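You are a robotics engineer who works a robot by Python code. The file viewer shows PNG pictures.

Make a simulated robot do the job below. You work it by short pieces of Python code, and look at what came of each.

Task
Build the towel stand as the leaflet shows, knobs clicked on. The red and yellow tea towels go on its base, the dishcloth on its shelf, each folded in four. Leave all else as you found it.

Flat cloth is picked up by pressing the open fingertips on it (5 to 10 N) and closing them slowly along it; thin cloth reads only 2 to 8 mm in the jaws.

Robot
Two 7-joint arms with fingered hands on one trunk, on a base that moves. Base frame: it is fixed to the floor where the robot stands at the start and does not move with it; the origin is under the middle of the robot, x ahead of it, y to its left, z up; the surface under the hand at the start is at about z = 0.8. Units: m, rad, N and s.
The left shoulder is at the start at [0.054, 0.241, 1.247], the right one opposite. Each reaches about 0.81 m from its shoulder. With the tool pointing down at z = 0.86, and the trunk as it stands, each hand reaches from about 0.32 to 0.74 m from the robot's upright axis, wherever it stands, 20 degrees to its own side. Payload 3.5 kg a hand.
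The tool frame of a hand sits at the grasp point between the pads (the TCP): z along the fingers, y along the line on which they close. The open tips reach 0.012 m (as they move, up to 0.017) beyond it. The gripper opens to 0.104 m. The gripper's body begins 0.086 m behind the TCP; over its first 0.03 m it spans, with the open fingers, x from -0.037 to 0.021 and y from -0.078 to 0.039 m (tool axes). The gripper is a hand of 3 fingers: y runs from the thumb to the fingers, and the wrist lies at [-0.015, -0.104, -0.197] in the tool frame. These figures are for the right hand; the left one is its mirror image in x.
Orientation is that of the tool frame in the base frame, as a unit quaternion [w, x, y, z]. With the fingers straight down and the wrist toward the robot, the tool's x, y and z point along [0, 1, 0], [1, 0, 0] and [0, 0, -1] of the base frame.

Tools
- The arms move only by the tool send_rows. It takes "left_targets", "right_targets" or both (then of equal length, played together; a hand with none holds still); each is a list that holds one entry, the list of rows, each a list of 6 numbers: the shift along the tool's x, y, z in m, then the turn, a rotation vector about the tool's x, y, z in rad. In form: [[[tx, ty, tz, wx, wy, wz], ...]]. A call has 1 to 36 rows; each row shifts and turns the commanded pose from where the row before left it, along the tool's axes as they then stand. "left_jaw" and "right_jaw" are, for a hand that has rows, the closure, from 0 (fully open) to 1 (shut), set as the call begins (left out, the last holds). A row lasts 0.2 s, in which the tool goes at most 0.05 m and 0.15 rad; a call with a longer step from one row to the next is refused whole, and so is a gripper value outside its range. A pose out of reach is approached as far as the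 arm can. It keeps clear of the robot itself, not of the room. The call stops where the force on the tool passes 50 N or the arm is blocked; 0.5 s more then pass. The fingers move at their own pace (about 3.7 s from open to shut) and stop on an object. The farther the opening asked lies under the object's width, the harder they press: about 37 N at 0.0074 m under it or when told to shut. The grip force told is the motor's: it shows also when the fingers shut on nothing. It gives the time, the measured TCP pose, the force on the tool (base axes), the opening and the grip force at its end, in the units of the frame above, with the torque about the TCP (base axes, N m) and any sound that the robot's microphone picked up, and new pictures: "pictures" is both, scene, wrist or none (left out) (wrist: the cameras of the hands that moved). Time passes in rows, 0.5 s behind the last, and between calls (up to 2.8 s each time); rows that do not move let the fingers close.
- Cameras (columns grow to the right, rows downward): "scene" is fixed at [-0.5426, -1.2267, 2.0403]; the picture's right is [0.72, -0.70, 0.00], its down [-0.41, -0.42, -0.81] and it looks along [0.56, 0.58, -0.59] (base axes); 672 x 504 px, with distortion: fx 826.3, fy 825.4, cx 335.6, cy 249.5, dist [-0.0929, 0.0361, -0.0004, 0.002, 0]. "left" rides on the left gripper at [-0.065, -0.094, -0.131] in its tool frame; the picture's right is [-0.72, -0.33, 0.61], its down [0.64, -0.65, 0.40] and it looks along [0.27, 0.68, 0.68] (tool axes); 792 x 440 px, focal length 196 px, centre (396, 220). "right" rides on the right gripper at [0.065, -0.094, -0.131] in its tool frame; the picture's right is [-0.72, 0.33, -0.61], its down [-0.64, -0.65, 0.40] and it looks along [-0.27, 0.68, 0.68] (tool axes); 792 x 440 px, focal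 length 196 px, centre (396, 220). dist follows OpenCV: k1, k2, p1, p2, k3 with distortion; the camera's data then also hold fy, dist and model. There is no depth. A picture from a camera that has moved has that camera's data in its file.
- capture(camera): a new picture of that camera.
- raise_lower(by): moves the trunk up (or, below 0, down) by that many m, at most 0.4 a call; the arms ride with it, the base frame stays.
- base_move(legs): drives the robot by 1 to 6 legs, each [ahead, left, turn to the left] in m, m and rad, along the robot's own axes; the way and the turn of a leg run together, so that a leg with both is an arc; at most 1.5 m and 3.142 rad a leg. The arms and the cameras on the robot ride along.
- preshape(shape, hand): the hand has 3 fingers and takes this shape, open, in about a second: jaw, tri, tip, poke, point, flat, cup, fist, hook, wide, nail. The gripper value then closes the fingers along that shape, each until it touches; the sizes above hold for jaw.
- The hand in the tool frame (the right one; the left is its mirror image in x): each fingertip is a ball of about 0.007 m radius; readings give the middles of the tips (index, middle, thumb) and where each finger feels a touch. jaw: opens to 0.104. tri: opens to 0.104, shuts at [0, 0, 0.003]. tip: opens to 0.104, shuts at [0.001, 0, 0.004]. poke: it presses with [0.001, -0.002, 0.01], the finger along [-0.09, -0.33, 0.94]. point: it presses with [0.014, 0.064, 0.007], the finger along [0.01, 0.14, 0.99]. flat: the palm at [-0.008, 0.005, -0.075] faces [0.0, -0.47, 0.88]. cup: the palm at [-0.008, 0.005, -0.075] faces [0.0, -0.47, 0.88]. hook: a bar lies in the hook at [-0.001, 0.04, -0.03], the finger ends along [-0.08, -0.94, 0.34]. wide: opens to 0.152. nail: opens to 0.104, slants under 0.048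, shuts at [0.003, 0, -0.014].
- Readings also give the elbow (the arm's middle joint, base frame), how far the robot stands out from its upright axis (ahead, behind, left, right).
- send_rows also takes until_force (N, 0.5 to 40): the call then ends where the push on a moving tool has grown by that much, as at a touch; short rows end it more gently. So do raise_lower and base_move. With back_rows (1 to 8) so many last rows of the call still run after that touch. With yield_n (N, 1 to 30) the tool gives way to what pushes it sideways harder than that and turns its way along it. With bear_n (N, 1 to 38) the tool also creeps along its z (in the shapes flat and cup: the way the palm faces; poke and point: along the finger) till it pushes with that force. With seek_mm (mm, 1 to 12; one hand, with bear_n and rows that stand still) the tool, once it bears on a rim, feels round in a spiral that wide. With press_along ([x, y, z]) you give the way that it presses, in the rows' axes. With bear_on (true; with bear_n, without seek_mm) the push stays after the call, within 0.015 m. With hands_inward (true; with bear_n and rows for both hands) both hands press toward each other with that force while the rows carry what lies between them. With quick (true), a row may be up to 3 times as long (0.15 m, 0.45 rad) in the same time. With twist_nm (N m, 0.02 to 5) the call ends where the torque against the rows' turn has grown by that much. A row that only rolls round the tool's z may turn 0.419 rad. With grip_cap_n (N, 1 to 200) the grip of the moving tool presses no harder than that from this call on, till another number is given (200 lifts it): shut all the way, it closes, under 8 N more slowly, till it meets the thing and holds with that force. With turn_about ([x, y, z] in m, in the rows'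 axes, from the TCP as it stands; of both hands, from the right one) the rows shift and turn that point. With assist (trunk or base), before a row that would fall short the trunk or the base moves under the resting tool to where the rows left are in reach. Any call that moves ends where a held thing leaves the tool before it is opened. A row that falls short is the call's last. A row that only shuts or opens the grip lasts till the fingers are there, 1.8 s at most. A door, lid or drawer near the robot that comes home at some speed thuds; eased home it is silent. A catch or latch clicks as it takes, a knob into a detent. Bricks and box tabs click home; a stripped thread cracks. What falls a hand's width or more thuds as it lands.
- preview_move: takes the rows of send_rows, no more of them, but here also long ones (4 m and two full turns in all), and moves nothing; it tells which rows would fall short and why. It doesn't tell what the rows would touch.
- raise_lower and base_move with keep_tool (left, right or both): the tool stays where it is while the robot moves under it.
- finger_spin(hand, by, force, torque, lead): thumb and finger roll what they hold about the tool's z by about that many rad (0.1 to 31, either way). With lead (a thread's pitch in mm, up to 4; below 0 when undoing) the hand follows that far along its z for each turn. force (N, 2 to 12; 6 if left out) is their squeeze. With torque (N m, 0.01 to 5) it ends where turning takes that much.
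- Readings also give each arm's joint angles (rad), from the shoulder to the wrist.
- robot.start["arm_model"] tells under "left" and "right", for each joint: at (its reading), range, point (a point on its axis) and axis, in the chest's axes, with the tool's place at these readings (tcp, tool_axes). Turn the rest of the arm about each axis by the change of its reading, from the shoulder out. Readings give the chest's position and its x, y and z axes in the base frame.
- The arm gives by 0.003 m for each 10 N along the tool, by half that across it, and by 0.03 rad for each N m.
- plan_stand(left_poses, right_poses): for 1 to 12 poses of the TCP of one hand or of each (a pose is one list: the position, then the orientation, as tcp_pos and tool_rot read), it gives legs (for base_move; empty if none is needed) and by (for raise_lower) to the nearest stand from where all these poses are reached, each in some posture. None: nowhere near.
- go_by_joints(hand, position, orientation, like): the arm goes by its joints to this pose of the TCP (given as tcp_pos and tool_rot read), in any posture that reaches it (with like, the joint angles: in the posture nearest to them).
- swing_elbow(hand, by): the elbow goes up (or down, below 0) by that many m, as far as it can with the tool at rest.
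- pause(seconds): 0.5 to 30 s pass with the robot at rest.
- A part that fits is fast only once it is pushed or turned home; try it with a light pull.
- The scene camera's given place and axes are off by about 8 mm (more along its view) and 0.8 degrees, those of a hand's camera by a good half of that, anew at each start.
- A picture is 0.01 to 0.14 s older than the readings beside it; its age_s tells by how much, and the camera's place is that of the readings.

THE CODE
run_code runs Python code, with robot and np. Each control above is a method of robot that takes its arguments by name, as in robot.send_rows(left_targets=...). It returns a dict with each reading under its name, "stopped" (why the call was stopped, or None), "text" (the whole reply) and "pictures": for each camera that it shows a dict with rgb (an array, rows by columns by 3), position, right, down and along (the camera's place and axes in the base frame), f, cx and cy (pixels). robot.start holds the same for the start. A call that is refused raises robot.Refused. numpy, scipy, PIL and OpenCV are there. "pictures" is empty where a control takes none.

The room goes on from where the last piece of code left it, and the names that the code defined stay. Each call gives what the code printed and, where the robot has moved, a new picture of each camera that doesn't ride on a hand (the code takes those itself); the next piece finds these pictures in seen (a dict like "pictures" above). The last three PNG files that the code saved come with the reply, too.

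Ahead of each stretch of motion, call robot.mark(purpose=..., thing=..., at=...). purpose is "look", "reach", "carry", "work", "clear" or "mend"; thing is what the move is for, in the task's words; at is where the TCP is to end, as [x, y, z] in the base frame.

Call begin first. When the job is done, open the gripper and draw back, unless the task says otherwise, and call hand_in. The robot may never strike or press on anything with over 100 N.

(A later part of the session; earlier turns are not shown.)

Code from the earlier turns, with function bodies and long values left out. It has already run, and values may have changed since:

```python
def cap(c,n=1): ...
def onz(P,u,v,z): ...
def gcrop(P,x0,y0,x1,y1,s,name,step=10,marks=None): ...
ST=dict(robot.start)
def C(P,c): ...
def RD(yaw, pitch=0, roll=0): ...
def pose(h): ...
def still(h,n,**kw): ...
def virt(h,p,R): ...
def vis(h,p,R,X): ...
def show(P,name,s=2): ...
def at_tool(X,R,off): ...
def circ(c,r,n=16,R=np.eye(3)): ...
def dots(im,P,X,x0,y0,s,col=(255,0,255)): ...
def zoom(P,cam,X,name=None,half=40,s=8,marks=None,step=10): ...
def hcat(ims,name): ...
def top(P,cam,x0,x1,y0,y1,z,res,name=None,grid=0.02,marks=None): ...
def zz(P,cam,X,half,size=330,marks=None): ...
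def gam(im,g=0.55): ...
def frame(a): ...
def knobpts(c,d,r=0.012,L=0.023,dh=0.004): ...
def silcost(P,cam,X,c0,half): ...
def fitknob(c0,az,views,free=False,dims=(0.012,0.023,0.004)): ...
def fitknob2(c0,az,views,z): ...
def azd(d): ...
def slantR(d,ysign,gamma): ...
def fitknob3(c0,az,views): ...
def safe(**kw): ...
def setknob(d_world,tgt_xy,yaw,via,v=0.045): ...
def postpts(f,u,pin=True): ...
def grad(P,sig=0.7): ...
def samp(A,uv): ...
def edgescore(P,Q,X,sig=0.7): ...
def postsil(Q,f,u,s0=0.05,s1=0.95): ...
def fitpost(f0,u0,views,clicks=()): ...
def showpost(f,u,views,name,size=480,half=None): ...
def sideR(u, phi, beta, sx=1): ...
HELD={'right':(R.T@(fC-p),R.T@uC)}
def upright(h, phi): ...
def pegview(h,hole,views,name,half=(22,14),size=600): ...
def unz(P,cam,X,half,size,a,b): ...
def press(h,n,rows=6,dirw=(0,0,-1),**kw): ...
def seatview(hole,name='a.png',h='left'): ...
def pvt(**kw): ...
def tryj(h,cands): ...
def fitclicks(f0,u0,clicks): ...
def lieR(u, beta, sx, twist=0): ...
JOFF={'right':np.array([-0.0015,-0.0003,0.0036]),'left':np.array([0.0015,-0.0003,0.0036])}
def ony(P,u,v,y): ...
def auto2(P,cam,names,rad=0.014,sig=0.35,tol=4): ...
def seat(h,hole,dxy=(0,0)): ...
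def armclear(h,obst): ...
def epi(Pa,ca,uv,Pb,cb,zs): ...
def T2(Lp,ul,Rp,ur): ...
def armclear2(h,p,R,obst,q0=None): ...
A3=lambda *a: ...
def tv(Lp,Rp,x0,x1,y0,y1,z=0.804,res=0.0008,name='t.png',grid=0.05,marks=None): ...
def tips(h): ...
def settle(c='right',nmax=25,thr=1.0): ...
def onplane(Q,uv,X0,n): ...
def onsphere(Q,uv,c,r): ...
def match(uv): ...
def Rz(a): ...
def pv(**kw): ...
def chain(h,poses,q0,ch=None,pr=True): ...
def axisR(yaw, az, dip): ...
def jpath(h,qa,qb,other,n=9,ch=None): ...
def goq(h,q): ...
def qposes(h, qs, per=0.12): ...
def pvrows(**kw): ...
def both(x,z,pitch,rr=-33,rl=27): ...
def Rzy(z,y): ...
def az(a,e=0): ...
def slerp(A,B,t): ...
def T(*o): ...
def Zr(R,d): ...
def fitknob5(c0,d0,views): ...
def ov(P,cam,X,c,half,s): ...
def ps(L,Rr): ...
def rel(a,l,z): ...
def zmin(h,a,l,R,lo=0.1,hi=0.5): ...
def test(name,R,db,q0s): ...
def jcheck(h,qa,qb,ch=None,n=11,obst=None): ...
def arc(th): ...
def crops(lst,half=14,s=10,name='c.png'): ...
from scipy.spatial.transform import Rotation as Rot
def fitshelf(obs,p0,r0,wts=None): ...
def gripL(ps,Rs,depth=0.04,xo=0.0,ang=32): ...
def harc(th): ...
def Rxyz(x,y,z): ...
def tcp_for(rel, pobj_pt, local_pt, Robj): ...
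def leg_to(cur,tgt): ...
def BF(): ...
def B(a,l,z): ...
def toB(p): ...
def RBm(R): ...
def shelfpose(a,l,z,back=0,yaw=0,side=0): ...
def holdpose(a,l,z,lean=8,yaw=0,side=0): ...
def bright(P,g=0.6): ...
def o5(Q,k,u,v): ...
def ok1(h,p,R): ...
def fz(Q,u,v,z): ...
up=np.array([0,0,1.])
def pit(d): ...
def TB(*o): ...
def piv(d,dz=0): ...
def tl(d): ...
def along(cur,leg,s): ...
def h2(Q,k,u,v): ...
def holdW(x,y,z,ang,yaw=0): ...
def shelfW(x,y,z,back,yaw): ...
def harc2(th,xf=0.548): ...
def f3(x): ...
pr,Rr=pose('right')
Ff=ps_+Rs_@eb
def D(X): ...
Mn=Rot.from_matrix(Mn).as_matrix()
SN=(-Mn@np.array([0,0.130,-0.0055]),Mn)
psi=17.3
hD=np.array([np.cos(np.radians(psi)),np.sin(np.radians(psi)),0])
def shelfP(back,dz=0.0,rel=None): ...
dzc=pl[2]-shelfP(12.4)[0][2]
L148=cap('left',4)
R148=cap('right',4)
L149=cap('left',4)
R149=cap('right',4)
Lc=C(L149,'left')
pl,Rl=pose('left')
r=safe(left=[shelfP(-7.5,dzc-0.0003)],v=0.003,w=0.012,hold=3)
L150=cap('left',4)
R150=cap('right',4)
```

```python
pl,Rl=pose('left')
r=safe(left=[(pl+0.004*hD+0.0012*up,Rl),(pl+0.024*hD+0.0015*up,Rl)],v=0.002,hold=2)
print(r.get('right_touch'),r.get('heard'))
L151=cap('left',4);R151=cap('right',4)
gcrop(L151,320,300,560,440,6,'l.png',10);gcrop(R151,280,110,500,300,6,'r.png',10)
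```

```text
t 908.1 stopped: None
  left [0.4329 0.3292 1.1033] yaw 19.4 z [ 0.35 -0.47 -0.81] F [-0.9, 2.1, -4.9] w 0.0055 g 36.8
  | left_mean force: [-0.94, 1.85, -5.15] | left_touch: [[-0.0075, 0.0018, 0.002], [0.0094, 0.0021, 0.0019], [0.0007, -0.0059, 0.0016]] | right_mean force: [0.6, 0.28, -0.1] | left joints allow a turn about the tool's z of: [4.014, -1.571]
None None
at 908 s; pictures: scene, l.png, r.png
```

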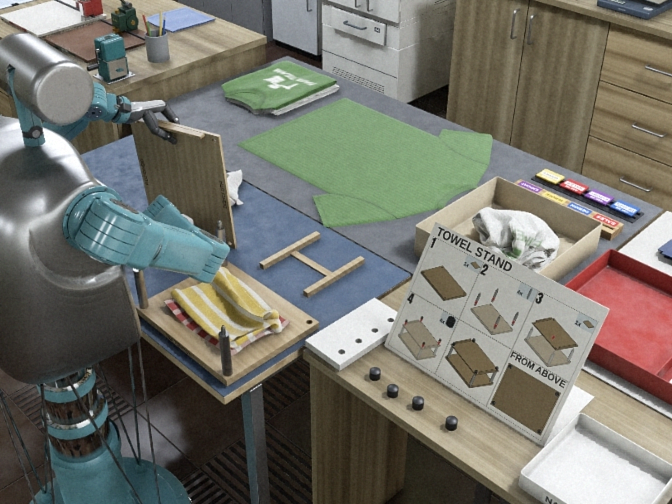

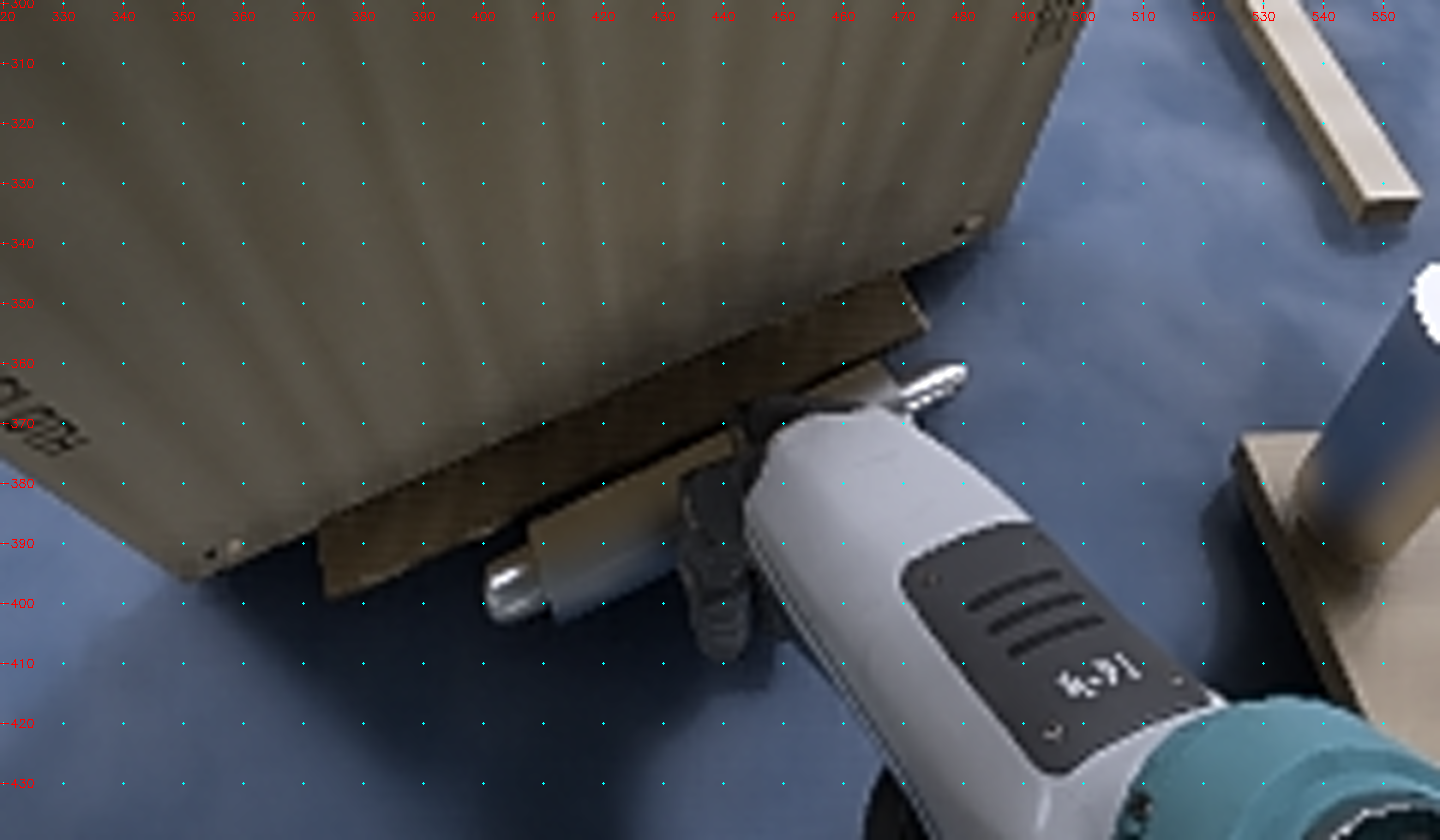

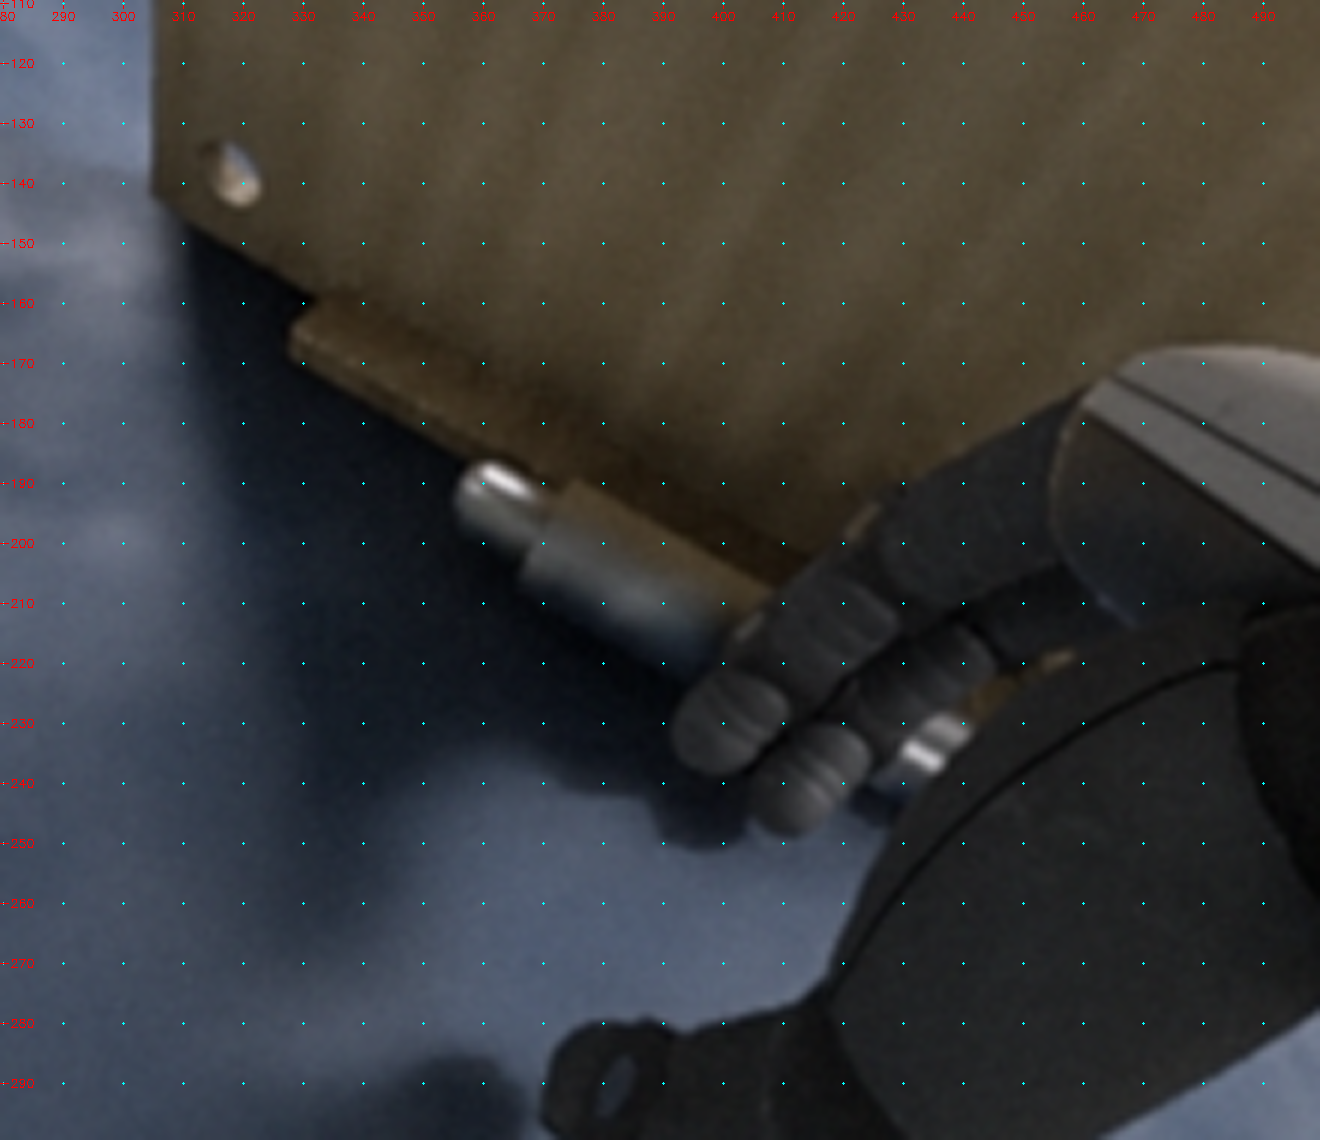

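```python
Lc=C(L151,'left');Rc=C(R151,'right');pl,Rl=pose('left');pr,Rr=pose('right')
e1=onz(Lc,409.5,395,0.812);e2=onz(Lc,468.5,365,0.812)
print(f3(e1),f3(e2),np.linalg.norm(e1-e2),f3(onz(Rc,370.8,197.5,0.812)),f3(onz(Lc,480.5,361,0.812)),f3(onz(Lc,401,399,0.812)))
cP=(e1+e2)/2;uP=(e2-e1)/np.linalg.norm(e2-e1);yawP=np.degrees(np.arctan2(uP[1],uP[0]))+90;print(cP,yawP)
SREL=SN
WL=[shelfW(0.50,0.35,0.825,-1,17),shelfW(0.535,0.36,0.875,2,17),shelfW(0.55,0.36,0.91,3,17)]
Rp=RD(yawP,0,15)
pp=at_tool(cP,Rp,JOFF['right']);print(pp)
WR=[(pr+0.012*up-0.002*hD,Rr),(pr+0.032*up+0.004*hD,Rr),(pp+0.034*up,Rp)]
chain('left',[(pl,Rl)]+WL,np.array(ST['left_joint angles']));chain('right',[(pr,Rr)]+WR+[(pp,Rp)],np.array(ST['right_joint angles']))
robot.mark(purpose='reach',thing='post',at=[float(v) for v in pp])
r=safe(left=WL,right=WR,v=0.016,w=0.05,blend=0.008)
L152=cap('left',4);R152=cap('right',4)
show(L152,'l.png',2);gcrop(R152,280,170,500,360,6,'r.png',10)
```

```text
[0.411, 0.359, 0.812] [0.45, 0.255, 0.812] 0.110940110736812 [0.409, 0.36, 0.812] [0.455, 0.233, 0.812] [0.407, 0.373, 0.812]
[0.43079589 0.30682386 0.812     ] 20.398678514451248
[0.43089683 0.30741313 0.81586556]
[0.433 0.329 1.103] [ 0.5   0.78 -0.23  2.36  0.6  -1.39  1.22] 0.0 0.0 elbow [0.11 0.56 1.06] forearm down -37
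[0.5   0.35  1.128] [ 0.79  0.7  -0.28  2.    0.76 -1.45  1.08] 0.0 0.0 elbow [0.17 0.54 1.09] forearm down -40
[0.55  0.365 1.177] [ 1.06  0.62 -0.33  1.69  0.82 -1.52  0.96] 0.0 0.0 elbow [0.22 0.52 1.14] forearm down -43
[0.57  0.366 1.212] [ 1.21  0.57 -0.36  1.54  0.83 -1.56  0.91] 0.0 0.0 elbow [0.24 0.51 1.17] forearm down -45
[0.372 0.299 0.819] [ 0.94 -0.13 -1.54  1.2   0.29 -0.97  1.39] 0.0 0.0 elbow [ 0.22 -0.06  1.06] forearm down 11
[0.37  0.298 0.831] [ 0.95 -0.12 -1.53  1.26  0.3  -1.01  1.39] 0.0 0.0 elbow [ 0.22 -0.06  1.06] forearm down 9
[0.376 0.3   0.851] [ 0.98 -0.12 -1.51  1.29  0.34 -1.05  1.37] 0.0 0.0 elbow [ 0.23 -0.06  1.07] forearm down 7
[0.431 0.307 0.85 ] [ 1.06 -0.21 -1.47  0.97  0.52 -0.85  1.12] 0.0 0.0 elbow [ 0.24 -0.04  1.09] forearm down 12
[0.431 0.307 0.816] [ 1.01 -0.26 -1.49  0.82  0.51 -0.74  1.1 ] 0.0 0.0 elbow [ 0.22 -0.02  1.09] forearm down 17
t 911.5 stopped: None
  left [0.5707 0.3671 1.2119] yaw 19.3 z [ 0.21 -0.52 -0.83] F [-1.0, 2.0, -7.0] w 0.0053 g 37.4
  right [0.4313 0.3077 0.85  ] yaw 20.2 z [-0.09  0.24 -0.97] F [-0.3, 0.8, 0.2] w 0.0449 g 0.1
  | left_touch: [[-0.0075, 0.0016, 0.0026], [0.0099, 0.0017, 0.0026], [0.0003, -0.0067, 0.0022]] | left joints allow a turn about the tool's z of: [1.571, -1.571] | right joints allow a turn about the tool's z of: [0.524, -0.524]
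at 911 s; pictures: scene, l.png, r.png
```

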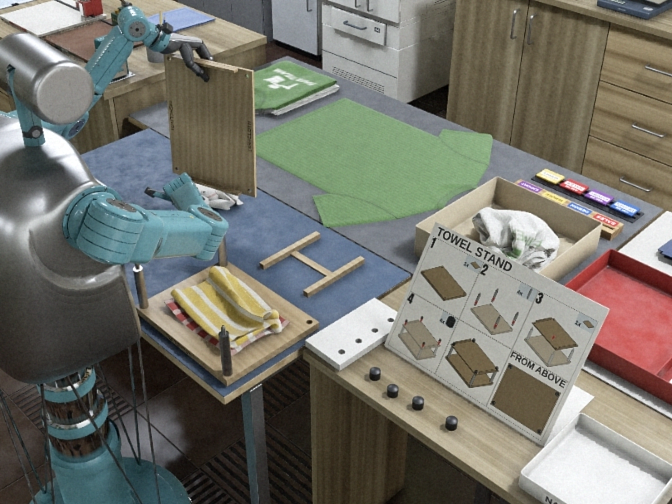

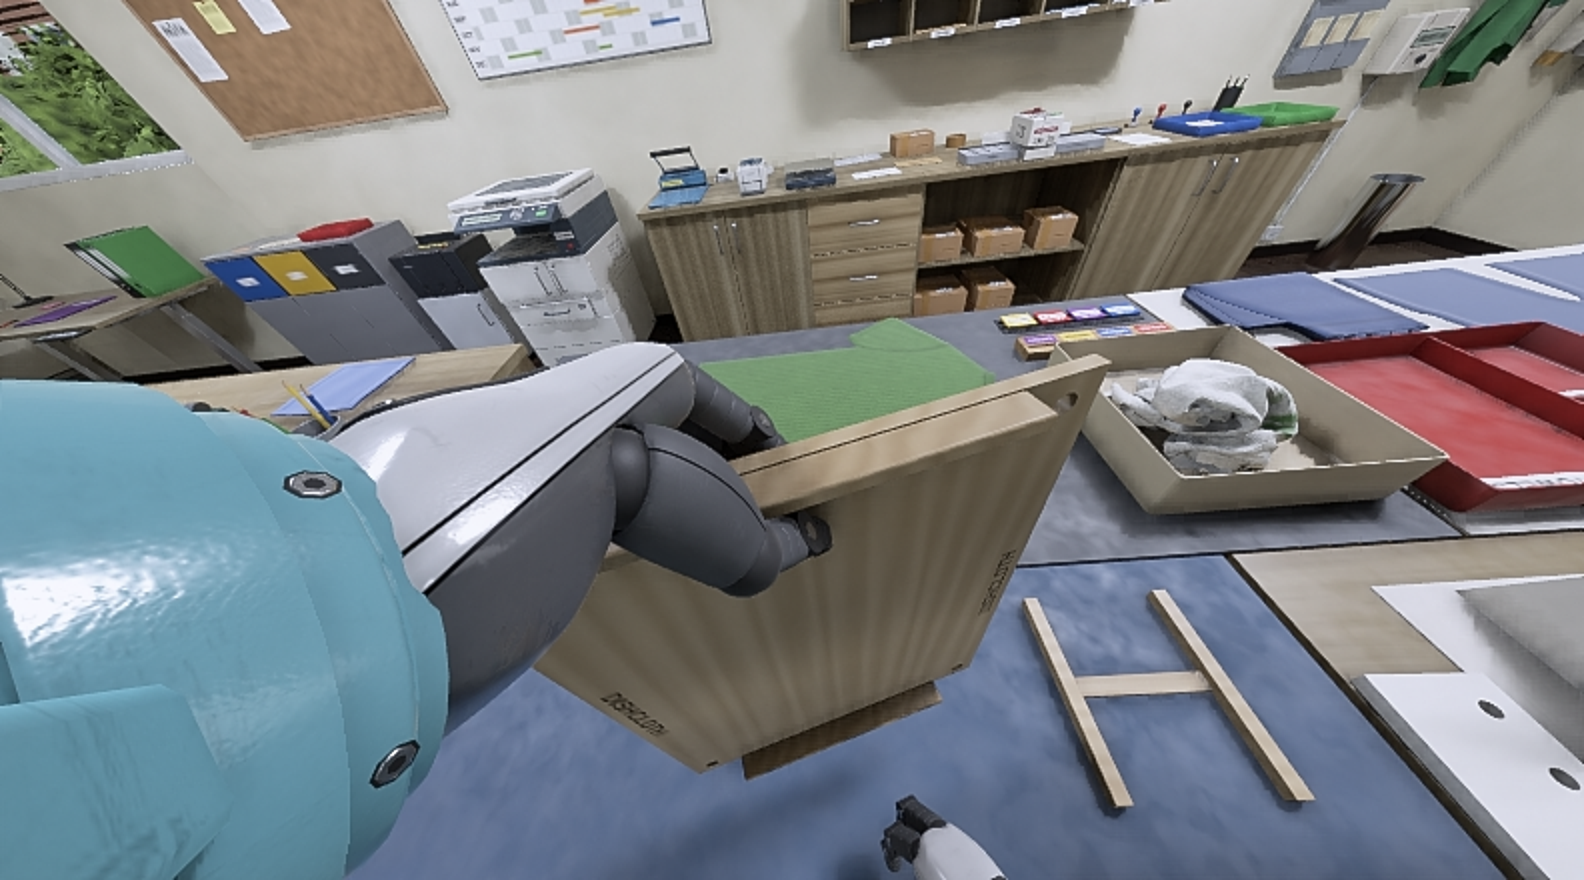

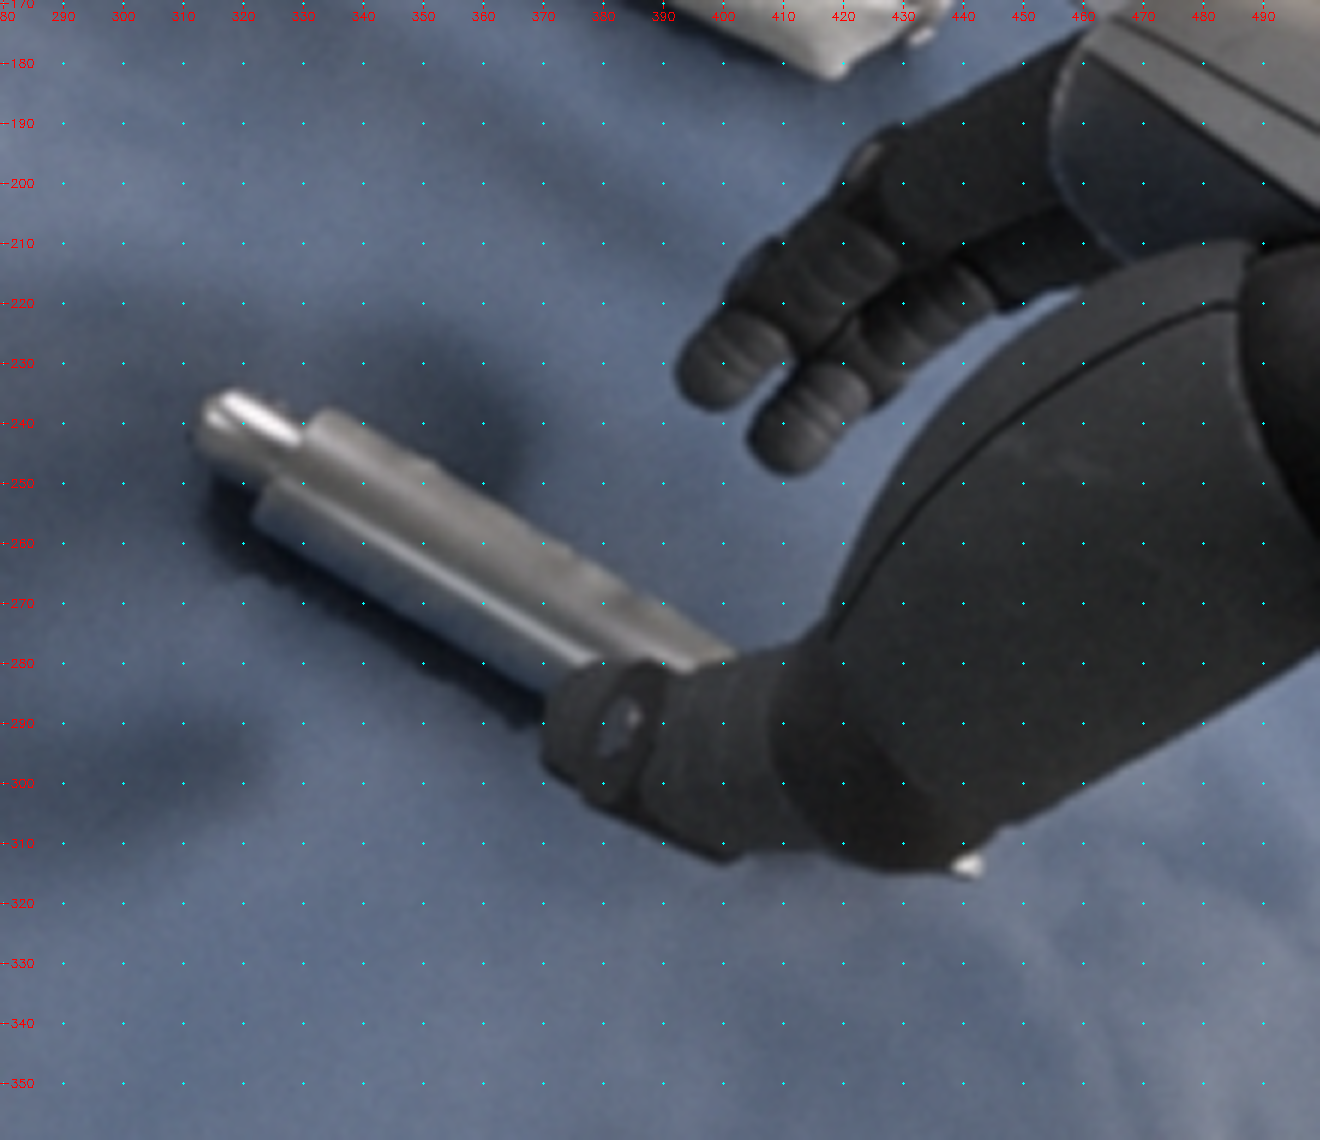

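```python
Rc=C(R152,'right')
a=onz(Rc,327.5,246.7,0.812);b=onz(Rc,443.5,315,0.812);print(f3(a),f3(b),np.linalg.norm(a-b))
u2=(b-a)/np.linalg.norm(b-a);yaw2=np.degrees(np.arctan2(u2[1],u2[0]))+90;print(yaw2,f3(a+0.055*u2))
uP=(uP+u2)/np.linalg.norm(uP+u2);yawP=np.degrees(np.arctan2(uP[1],uP[0]))+90
cP=(cP+a+0.055*u2)/2
Rp=RD(yawP,0,15);g=cP+0.009*uP;pp=at_tool(g,Rp,JOFF['right']);print(yawP,pp)
r=safe(right=[(pp+0.016*up,Rp),(pp,Rp)],v=0.006,until_force=4,blend=0.004)
r=still('right',6,right_jaw=1.0,grip_cap_n=13)
print(r.get('right_touch'),r['right_fingertips'],r['right_width'])
R153=cap('right',4);gcrop(R153,300,170,520,360,6,'r.png',10)
```

```text
[0.408, 0.36, 0.812] [0.453, 0.235, 0.812] 0.13290713200222654
19.63290320959227 [0.427, 0.308, 0.812]
20.01579086202176 [0.4320073  0.29968063 0.81586556]
t 913.6 stopped: None
  right [0.4318 0.2993 0.8156] yaw 20.3 z [-0.09  0.24 -0.97] F [-0.3, 0.8, 0.2] w 0.0449 g 0.1
  | left_touch: [[-0.0069, 0.0025, 0.0017], [0.0103, 0.0022, 0.0028], [-0.0012, -0.0058, 0.0021]] | right joints allow a turn about the tool's z of: [0.349, -0.349]
t 916.4 stopped: None
  right [0.432  0.2994 0.8156] yaw 20.3 z [-0.09  0.24 -0.97] F [-0.1, 0.8, 0.3] w 0.0185 g 13.1
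  | left_mean force: [-1.26, 1.93, -7.11] | left_touch: [[-0.007, 0.0018, 0.0025], [0.01, 0.0014, 0.0033], [-0.0001, -0.0058, 0.0012]] | right_mean force: [-0.11, 0.64, 0.36] | right_touch: [[0.0058, 0.0108, 0.0052], [-0.0109, 0.0097, 0.0043], [0.0004, -0.011, 0.0023]] | right joints allow a turn about the tool's z of: [0.349, -0.349]
[[0.0058, 0.0108, 0.0052], [-0.0109, 0.0097, 0.0043], [0.0004, -0.011, 0.0023]] [[0.0062, 0.0151, 0.0042], [-0.0107, 0.0159, 0.0034], [-0.0006, -0.0162, 0.0011]] 0.0185
at 916 s; pictures: scene, r.png
```

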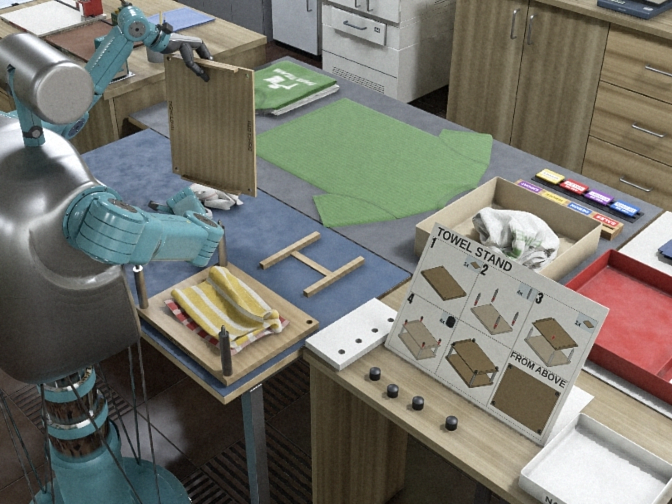

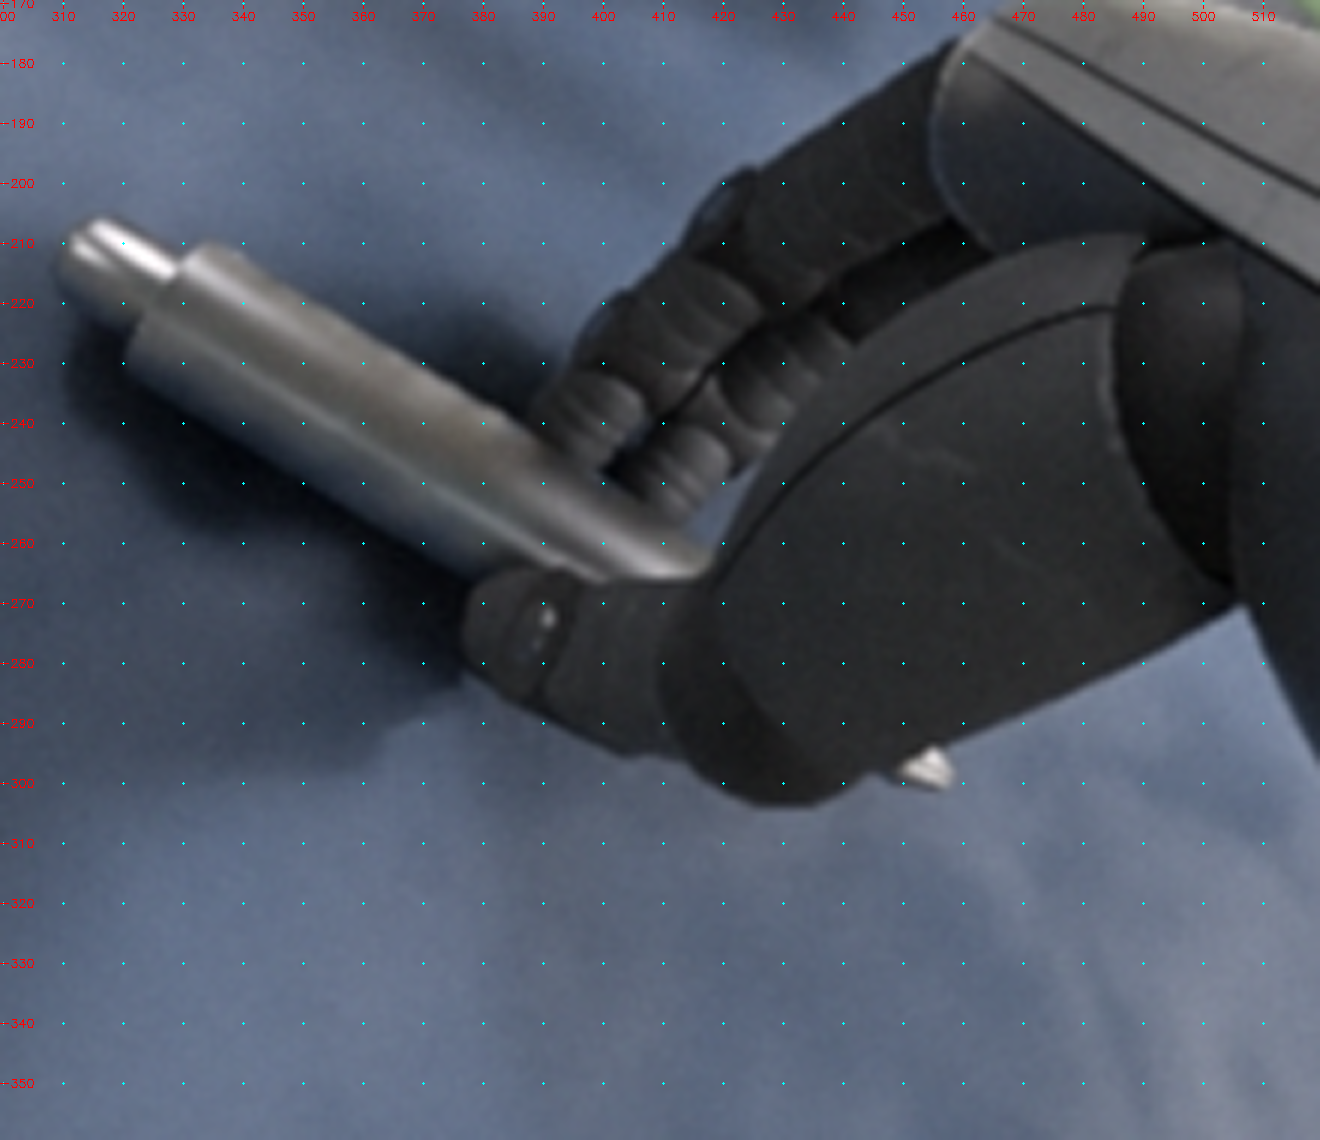

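```python
Rc=C(R153,'right');pr,Rr=pose('right')
a=onz(Rc,327,219.5,0.812);b=onz(Rc,458.5,299.5,0.812);u2=(b-a)/np.linalg.norm(b-a);print(f3(a),f3(b),np.linalg.norm(a-b),np.degrees(np.arctan2(u2[1],u2[0]))+90)
HELD['right']=(Rr.T@(a-pr),Rr.T@u2);print(HELD['right'])
hole=np.array([0.4235,-0.1572,0.8213])
for phi in (15,30,45):
    Ru=upright('right',phi);pu=hole-Ru@HELD['right'][0]
    W=[(pr+[-0.005,0,0.06],Rr),(np.array([0.385,0.25,1.02]),slerp(Rr,Ru,0.1)),(np.array([0.40,0.08,1.06]),slerp(Rr,Ru,0.45)),(np.array([0.42,-0.08,1.02]),slerp(Rr,Ru,0.8)),(pu+0.05*up,Ru),(pu,Ru)]
    print(phi,np.round(Ru,2).tolist(),'cam',f3(pu+Ru@[0.065,-0.094,-0.131]))
    chain('right',[(pr,Rr)]+W,np.array(ST['right_joint angles']));print(pv(right=W))
```

```text
[0.409, 0.361, 0.812] [0.453, 0.235, 0.812] 0.1330059047419792 19.430473315869776
(array([ 0.06254922, -0.00015977,  0.02012102]), array([-0.96720025, -0.01487189, -0.25357937]))
15 [[-0.24, -0.26, 0.93], [-0.08, 0.96, 0.25], [-0.97, -0.01, -0.25]] cam [0.306, -0.286, 0.859]
[0.432 0.299 0.816] [ 1.01 -0.23 -1.49  0.86  0.5  -0.75  1.11] 0.0 0.0 elbow [ 0.23 -0.03  1.08] forearm down 17
[0.427 0.299 0.876] [ 1.09 -0.15 -1.45  1.12  0.53 -0.95  1.16] 0.0 0.0 elbow [ 0.24 -0.05  1.1 ] forearm down 8
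[0.385 0.25  1.02 ] [ 1.3   0.06 -1.39  1.75  0.6  -1.36  1.19] 0.0 0.0 elbow [ 0.28 -0.12  1.15] forearm down -10
[0.4  0.08 1.06] [ 1.42  0.68 -1.53  2.3   0.41 -1.13  0.73] 0.0 0.0 elbow [ 0.24 -0.29  1.2 ] forearm down -1
[ 0.42 -0.08  1.02] [ 1.09  1.3  -1.49  2.23 -0.29 -0.2   0.42] 0.0 0.0 elbow [ 0.09 -0.41  1.2 ] forearm down 18
[ 0.42  -0.157  0.937] [ 0.38  1.24 -0.93  1.78  0.09  0.46 -0.58] 0.0 0.0 elbow [ 0.05 -0.41  1.15] forearm down 31
[ 0.42  -0.157  0.887] [ 0.36  1.12 -0.95  1.62  0.07  0.53 -0.64] 0.0 0.0 elbow [ 0.05 -0.39  1.11] forearm down 35
OK
30 [[-0.21, -0.5, 0.84], [-0.14, 0.86, 0.48], [-0.97, -0.01, -0.25]] cam [0.344, -0.312, 0.859]
[0.432 0.299 0.816] [ 1.01 -0.23 -1.49  0.86  0.5  -0.75  1.11] 0.0 0.0 elbow [ 0.23 -0.03  1.08] forearm down 17
[0.427 0.299 0.876] [ 1.09 -0.15 -1.45  1.12  0.53 -0.95  1.16] 0.0 0.0 elbow [ 0.24 -0.05  1.1 ] forearm down 8
[0.385 0.25  1.02 ] [ 1.29  0.08 -1.39  1.77  0.59 -1.33  1.18] 0.0 0.0 elbow [ 0.28 -0.12  1.15] forearm down -10
[0.4  0.08 1.06] [ 1.4   0.76 -1.53  2.3   0.4  -0.91  0.67] 0.0 0.0 elbow [ 0.23 -0.32  1.2 ] forearm down 0
[ 0.42 -0.08  1.02] [ 1.14  1.3  -1.52  2.07  0.01  0.18  0.09] 0.0 0.0 elbow [ 0.09 -0.41  1.2 ] forearm down 21
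[ 0.42  -0.158  0.937] [ 0.9   1.23 -1.47  1.55  0.04  0.82 -0.5 ] 0.0 0.0 elbow [ 0.09 -0.4   1.17] forearm down 36
[ 0.42  -0.158  0.887] [ 0.82  1.11 -1.46  1.38  0.07  0.88 -0.6 ] 0.0 0.0 elbow [ 0.11 -0.39  1.14] forearm down 42
OK
45 [[-0.17, -0.71, 0.68], [-0.19, 0.7, 0.68], [-0.97, -0.01, -0.25]] cam [0.386, -0.327, 0.859]
[0.432 0.299 0.816] [ 1.01 -0.23 -1.49  0.86  0.5  -0.75  1.11] 0.0 0.0 elbow [ 0.23 -0.03  1.08] forearm down 17
[0.427 0.299 0.876] [ 1.09 -0.15 -1.45  1.12  0.53 -0.95  1.16] 0.0 0.0 elbow [ 0.24 -0.05  1.1 ] forearm down 8
[0.385 0.25  1.02 ] [ 1.28  0.09 -1.39  1.78  0.57 -1.3   1.17] 0.0 0.0 elbow [ 0.28 -0.13  1.15] forearm down -10
[0.4  0.08 1.06] [ 1.4   0.84 -1.56  2.27  0.41 -0.67  0.61] 0.0 0.0 elbow [ 0.21 -0.33  1.2 ] forearm down 3
[ 0.42 -0.08  1.02] [ 1.3   1.25 -1.68  1.87 -0.02  0.54  0.12] 0.0 0.0 elbow [ 0.11 -0.41  1.21] forearm down 24
[ 0.42  -0.159  0.937] [ 1.1   1.09 -1.65  1.26 -0.07  1.18 -0.44] 0.0 0.0 elbow [ 0.14 -0.38  1.17] forearm down 36
[ 0.42  -0.159  0.887] [ 1.01  0.97 -1.64  1.06 -0.04  1.25 -0.54] 0.0 0.0 elbow [ 0.15 -0.36  1.14] forearm down 41
OK
at 916 s; pictures: scene
```

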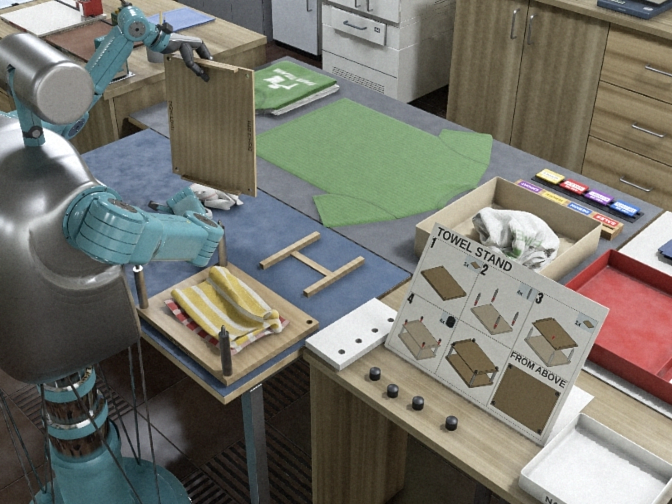

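```python
Ru=upright('right',30);pu=hole-Ru@HELD['right'][0]
robot.mark(purpose='carry',thing='post',at=[float(v) for v in pu])
r=safe(right=[(pr+[-0.003,0,0.04],Rr)],v=0.012)
print(r.get('right_touch'))
R154=cap('right',3);gcrop(R154,300,170,520,360,5,'r.png',10)
```

```text
t 917.9 stopped: None
  right [0.429  0.2999 0.8556] yaw 20.2 z [-0.09  0.24 -0.97] F [0.0, 0.6, -1.2] w 0.0185 g 13.1
  | left_touch: [[-0.007, 0.0014, 0.0023], [0.0101, 0.0023, 0.0026], [-0.0009, -0.0058, 0.0021]] | right_touch: [[0.0053, 0.0105, 0.0054], [-0.0111, 0.0098, 0.0039], [-0.0006, -0.0111, 0.0031]] | right joints allow a turn about the tool's z of: [0.524, -0.524]
[[0.0053, 0.0105, 0.0054], [-0.0111, 0.0098, 0.0039], [-0.0006, -0.0111, 0.0031]]
at 918 s; pictures: scene, r.png
```

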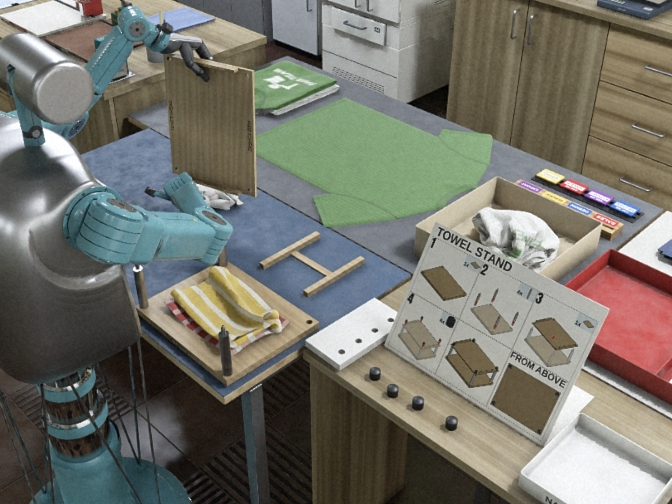

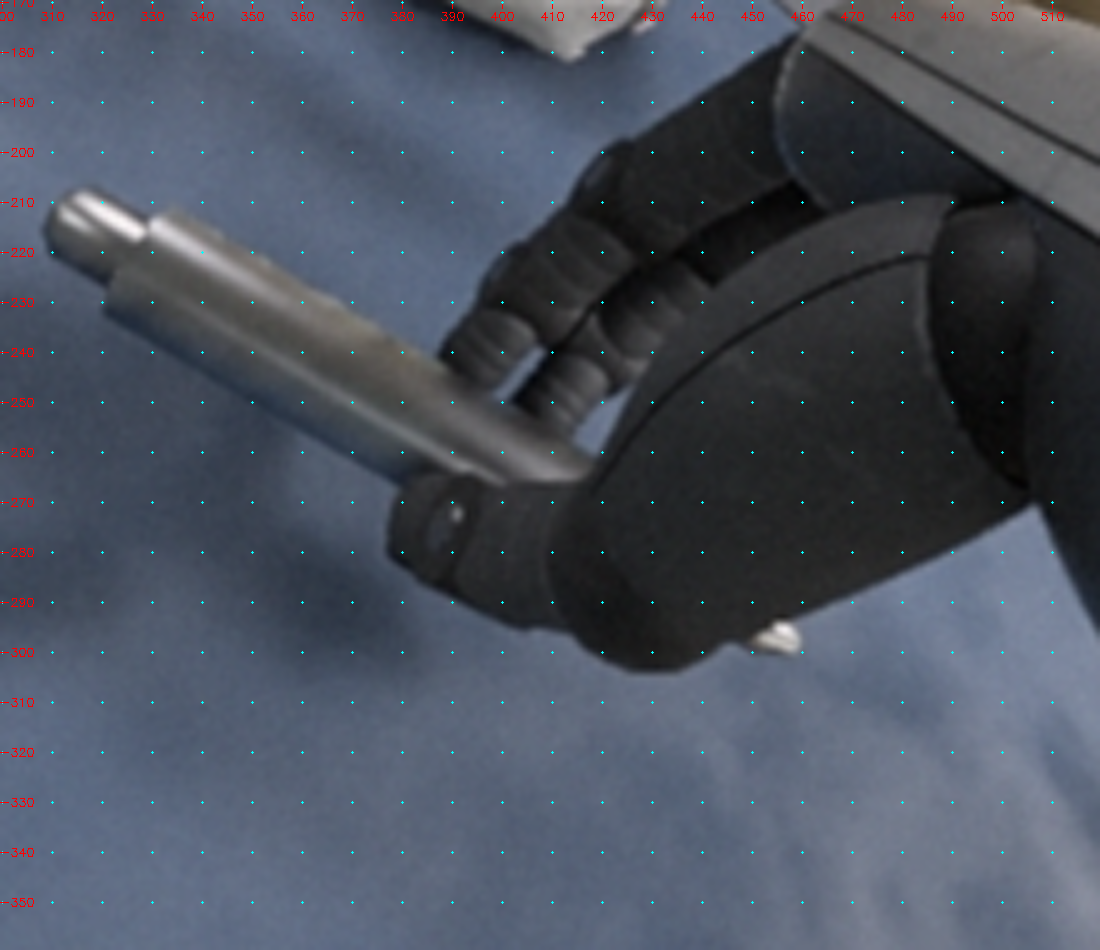

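```python
W=[(np.array([0.42,0.295,0.92]),Rr),(np.array([0.385,0.25,1.025]),slerp(Rr,Ru,0.1)),(np.array([0.40,0.08,1.06]),slerp(Rr,Ru,0.45)),(np.array([0.42,-0.08,1.02]),slerp(Rr,Ru,0.8)),(pu+0.065*up,Ru),(pu+0.026*up,Ru)]
r=safe(right=W,v=0.025,w=0.085,blend=0.03)
print(r.get('right_touch'),r['right_joint angles'],r['right_elbow'])
R155=cap('right',4);L155=cap('left',4);S155=cap('scene',4)
show(R155,'r.png',2);gcrop(S155,270,240,370,350,9,'s.png',10);gcrop(L155,640,300,792,440,7,'l.png',10)
```

```text
t 925.1 stopped: None
  right [ 0.4192 -0.1591  0.9107] yaw 120.2 z [ 0.84  0.48 -0.25] F [-0.6, 1.4, 1.0] w 0.0183 g 13.5
  | left_touch: [[-0.006, 0.0021, 0.0024], [0.0086, 0.0025, 0.0029], [-0.0007, -0.0059, 0.0025]] | right_touch: [[0.0063, 0.01, 0.0042], [-0.0101, 0.0095, 0.0031], [0.0001, -0.0112, 0.0034]] | right joints allow a turn about the tool's z of: [3.665, -1.047]
[[0.0063, 0.01, 0.0042], [-0.0101, 0.0095, 0.0031], [0.0001, -0.0112, 0.0034]] [0.576, 1.133, -1.073, 1.457, -0.173, 0.86, -0.408] [0.08, -0.391, 1.129]
at 925 s; pictures: scene, r.png, s.png, l.png
```

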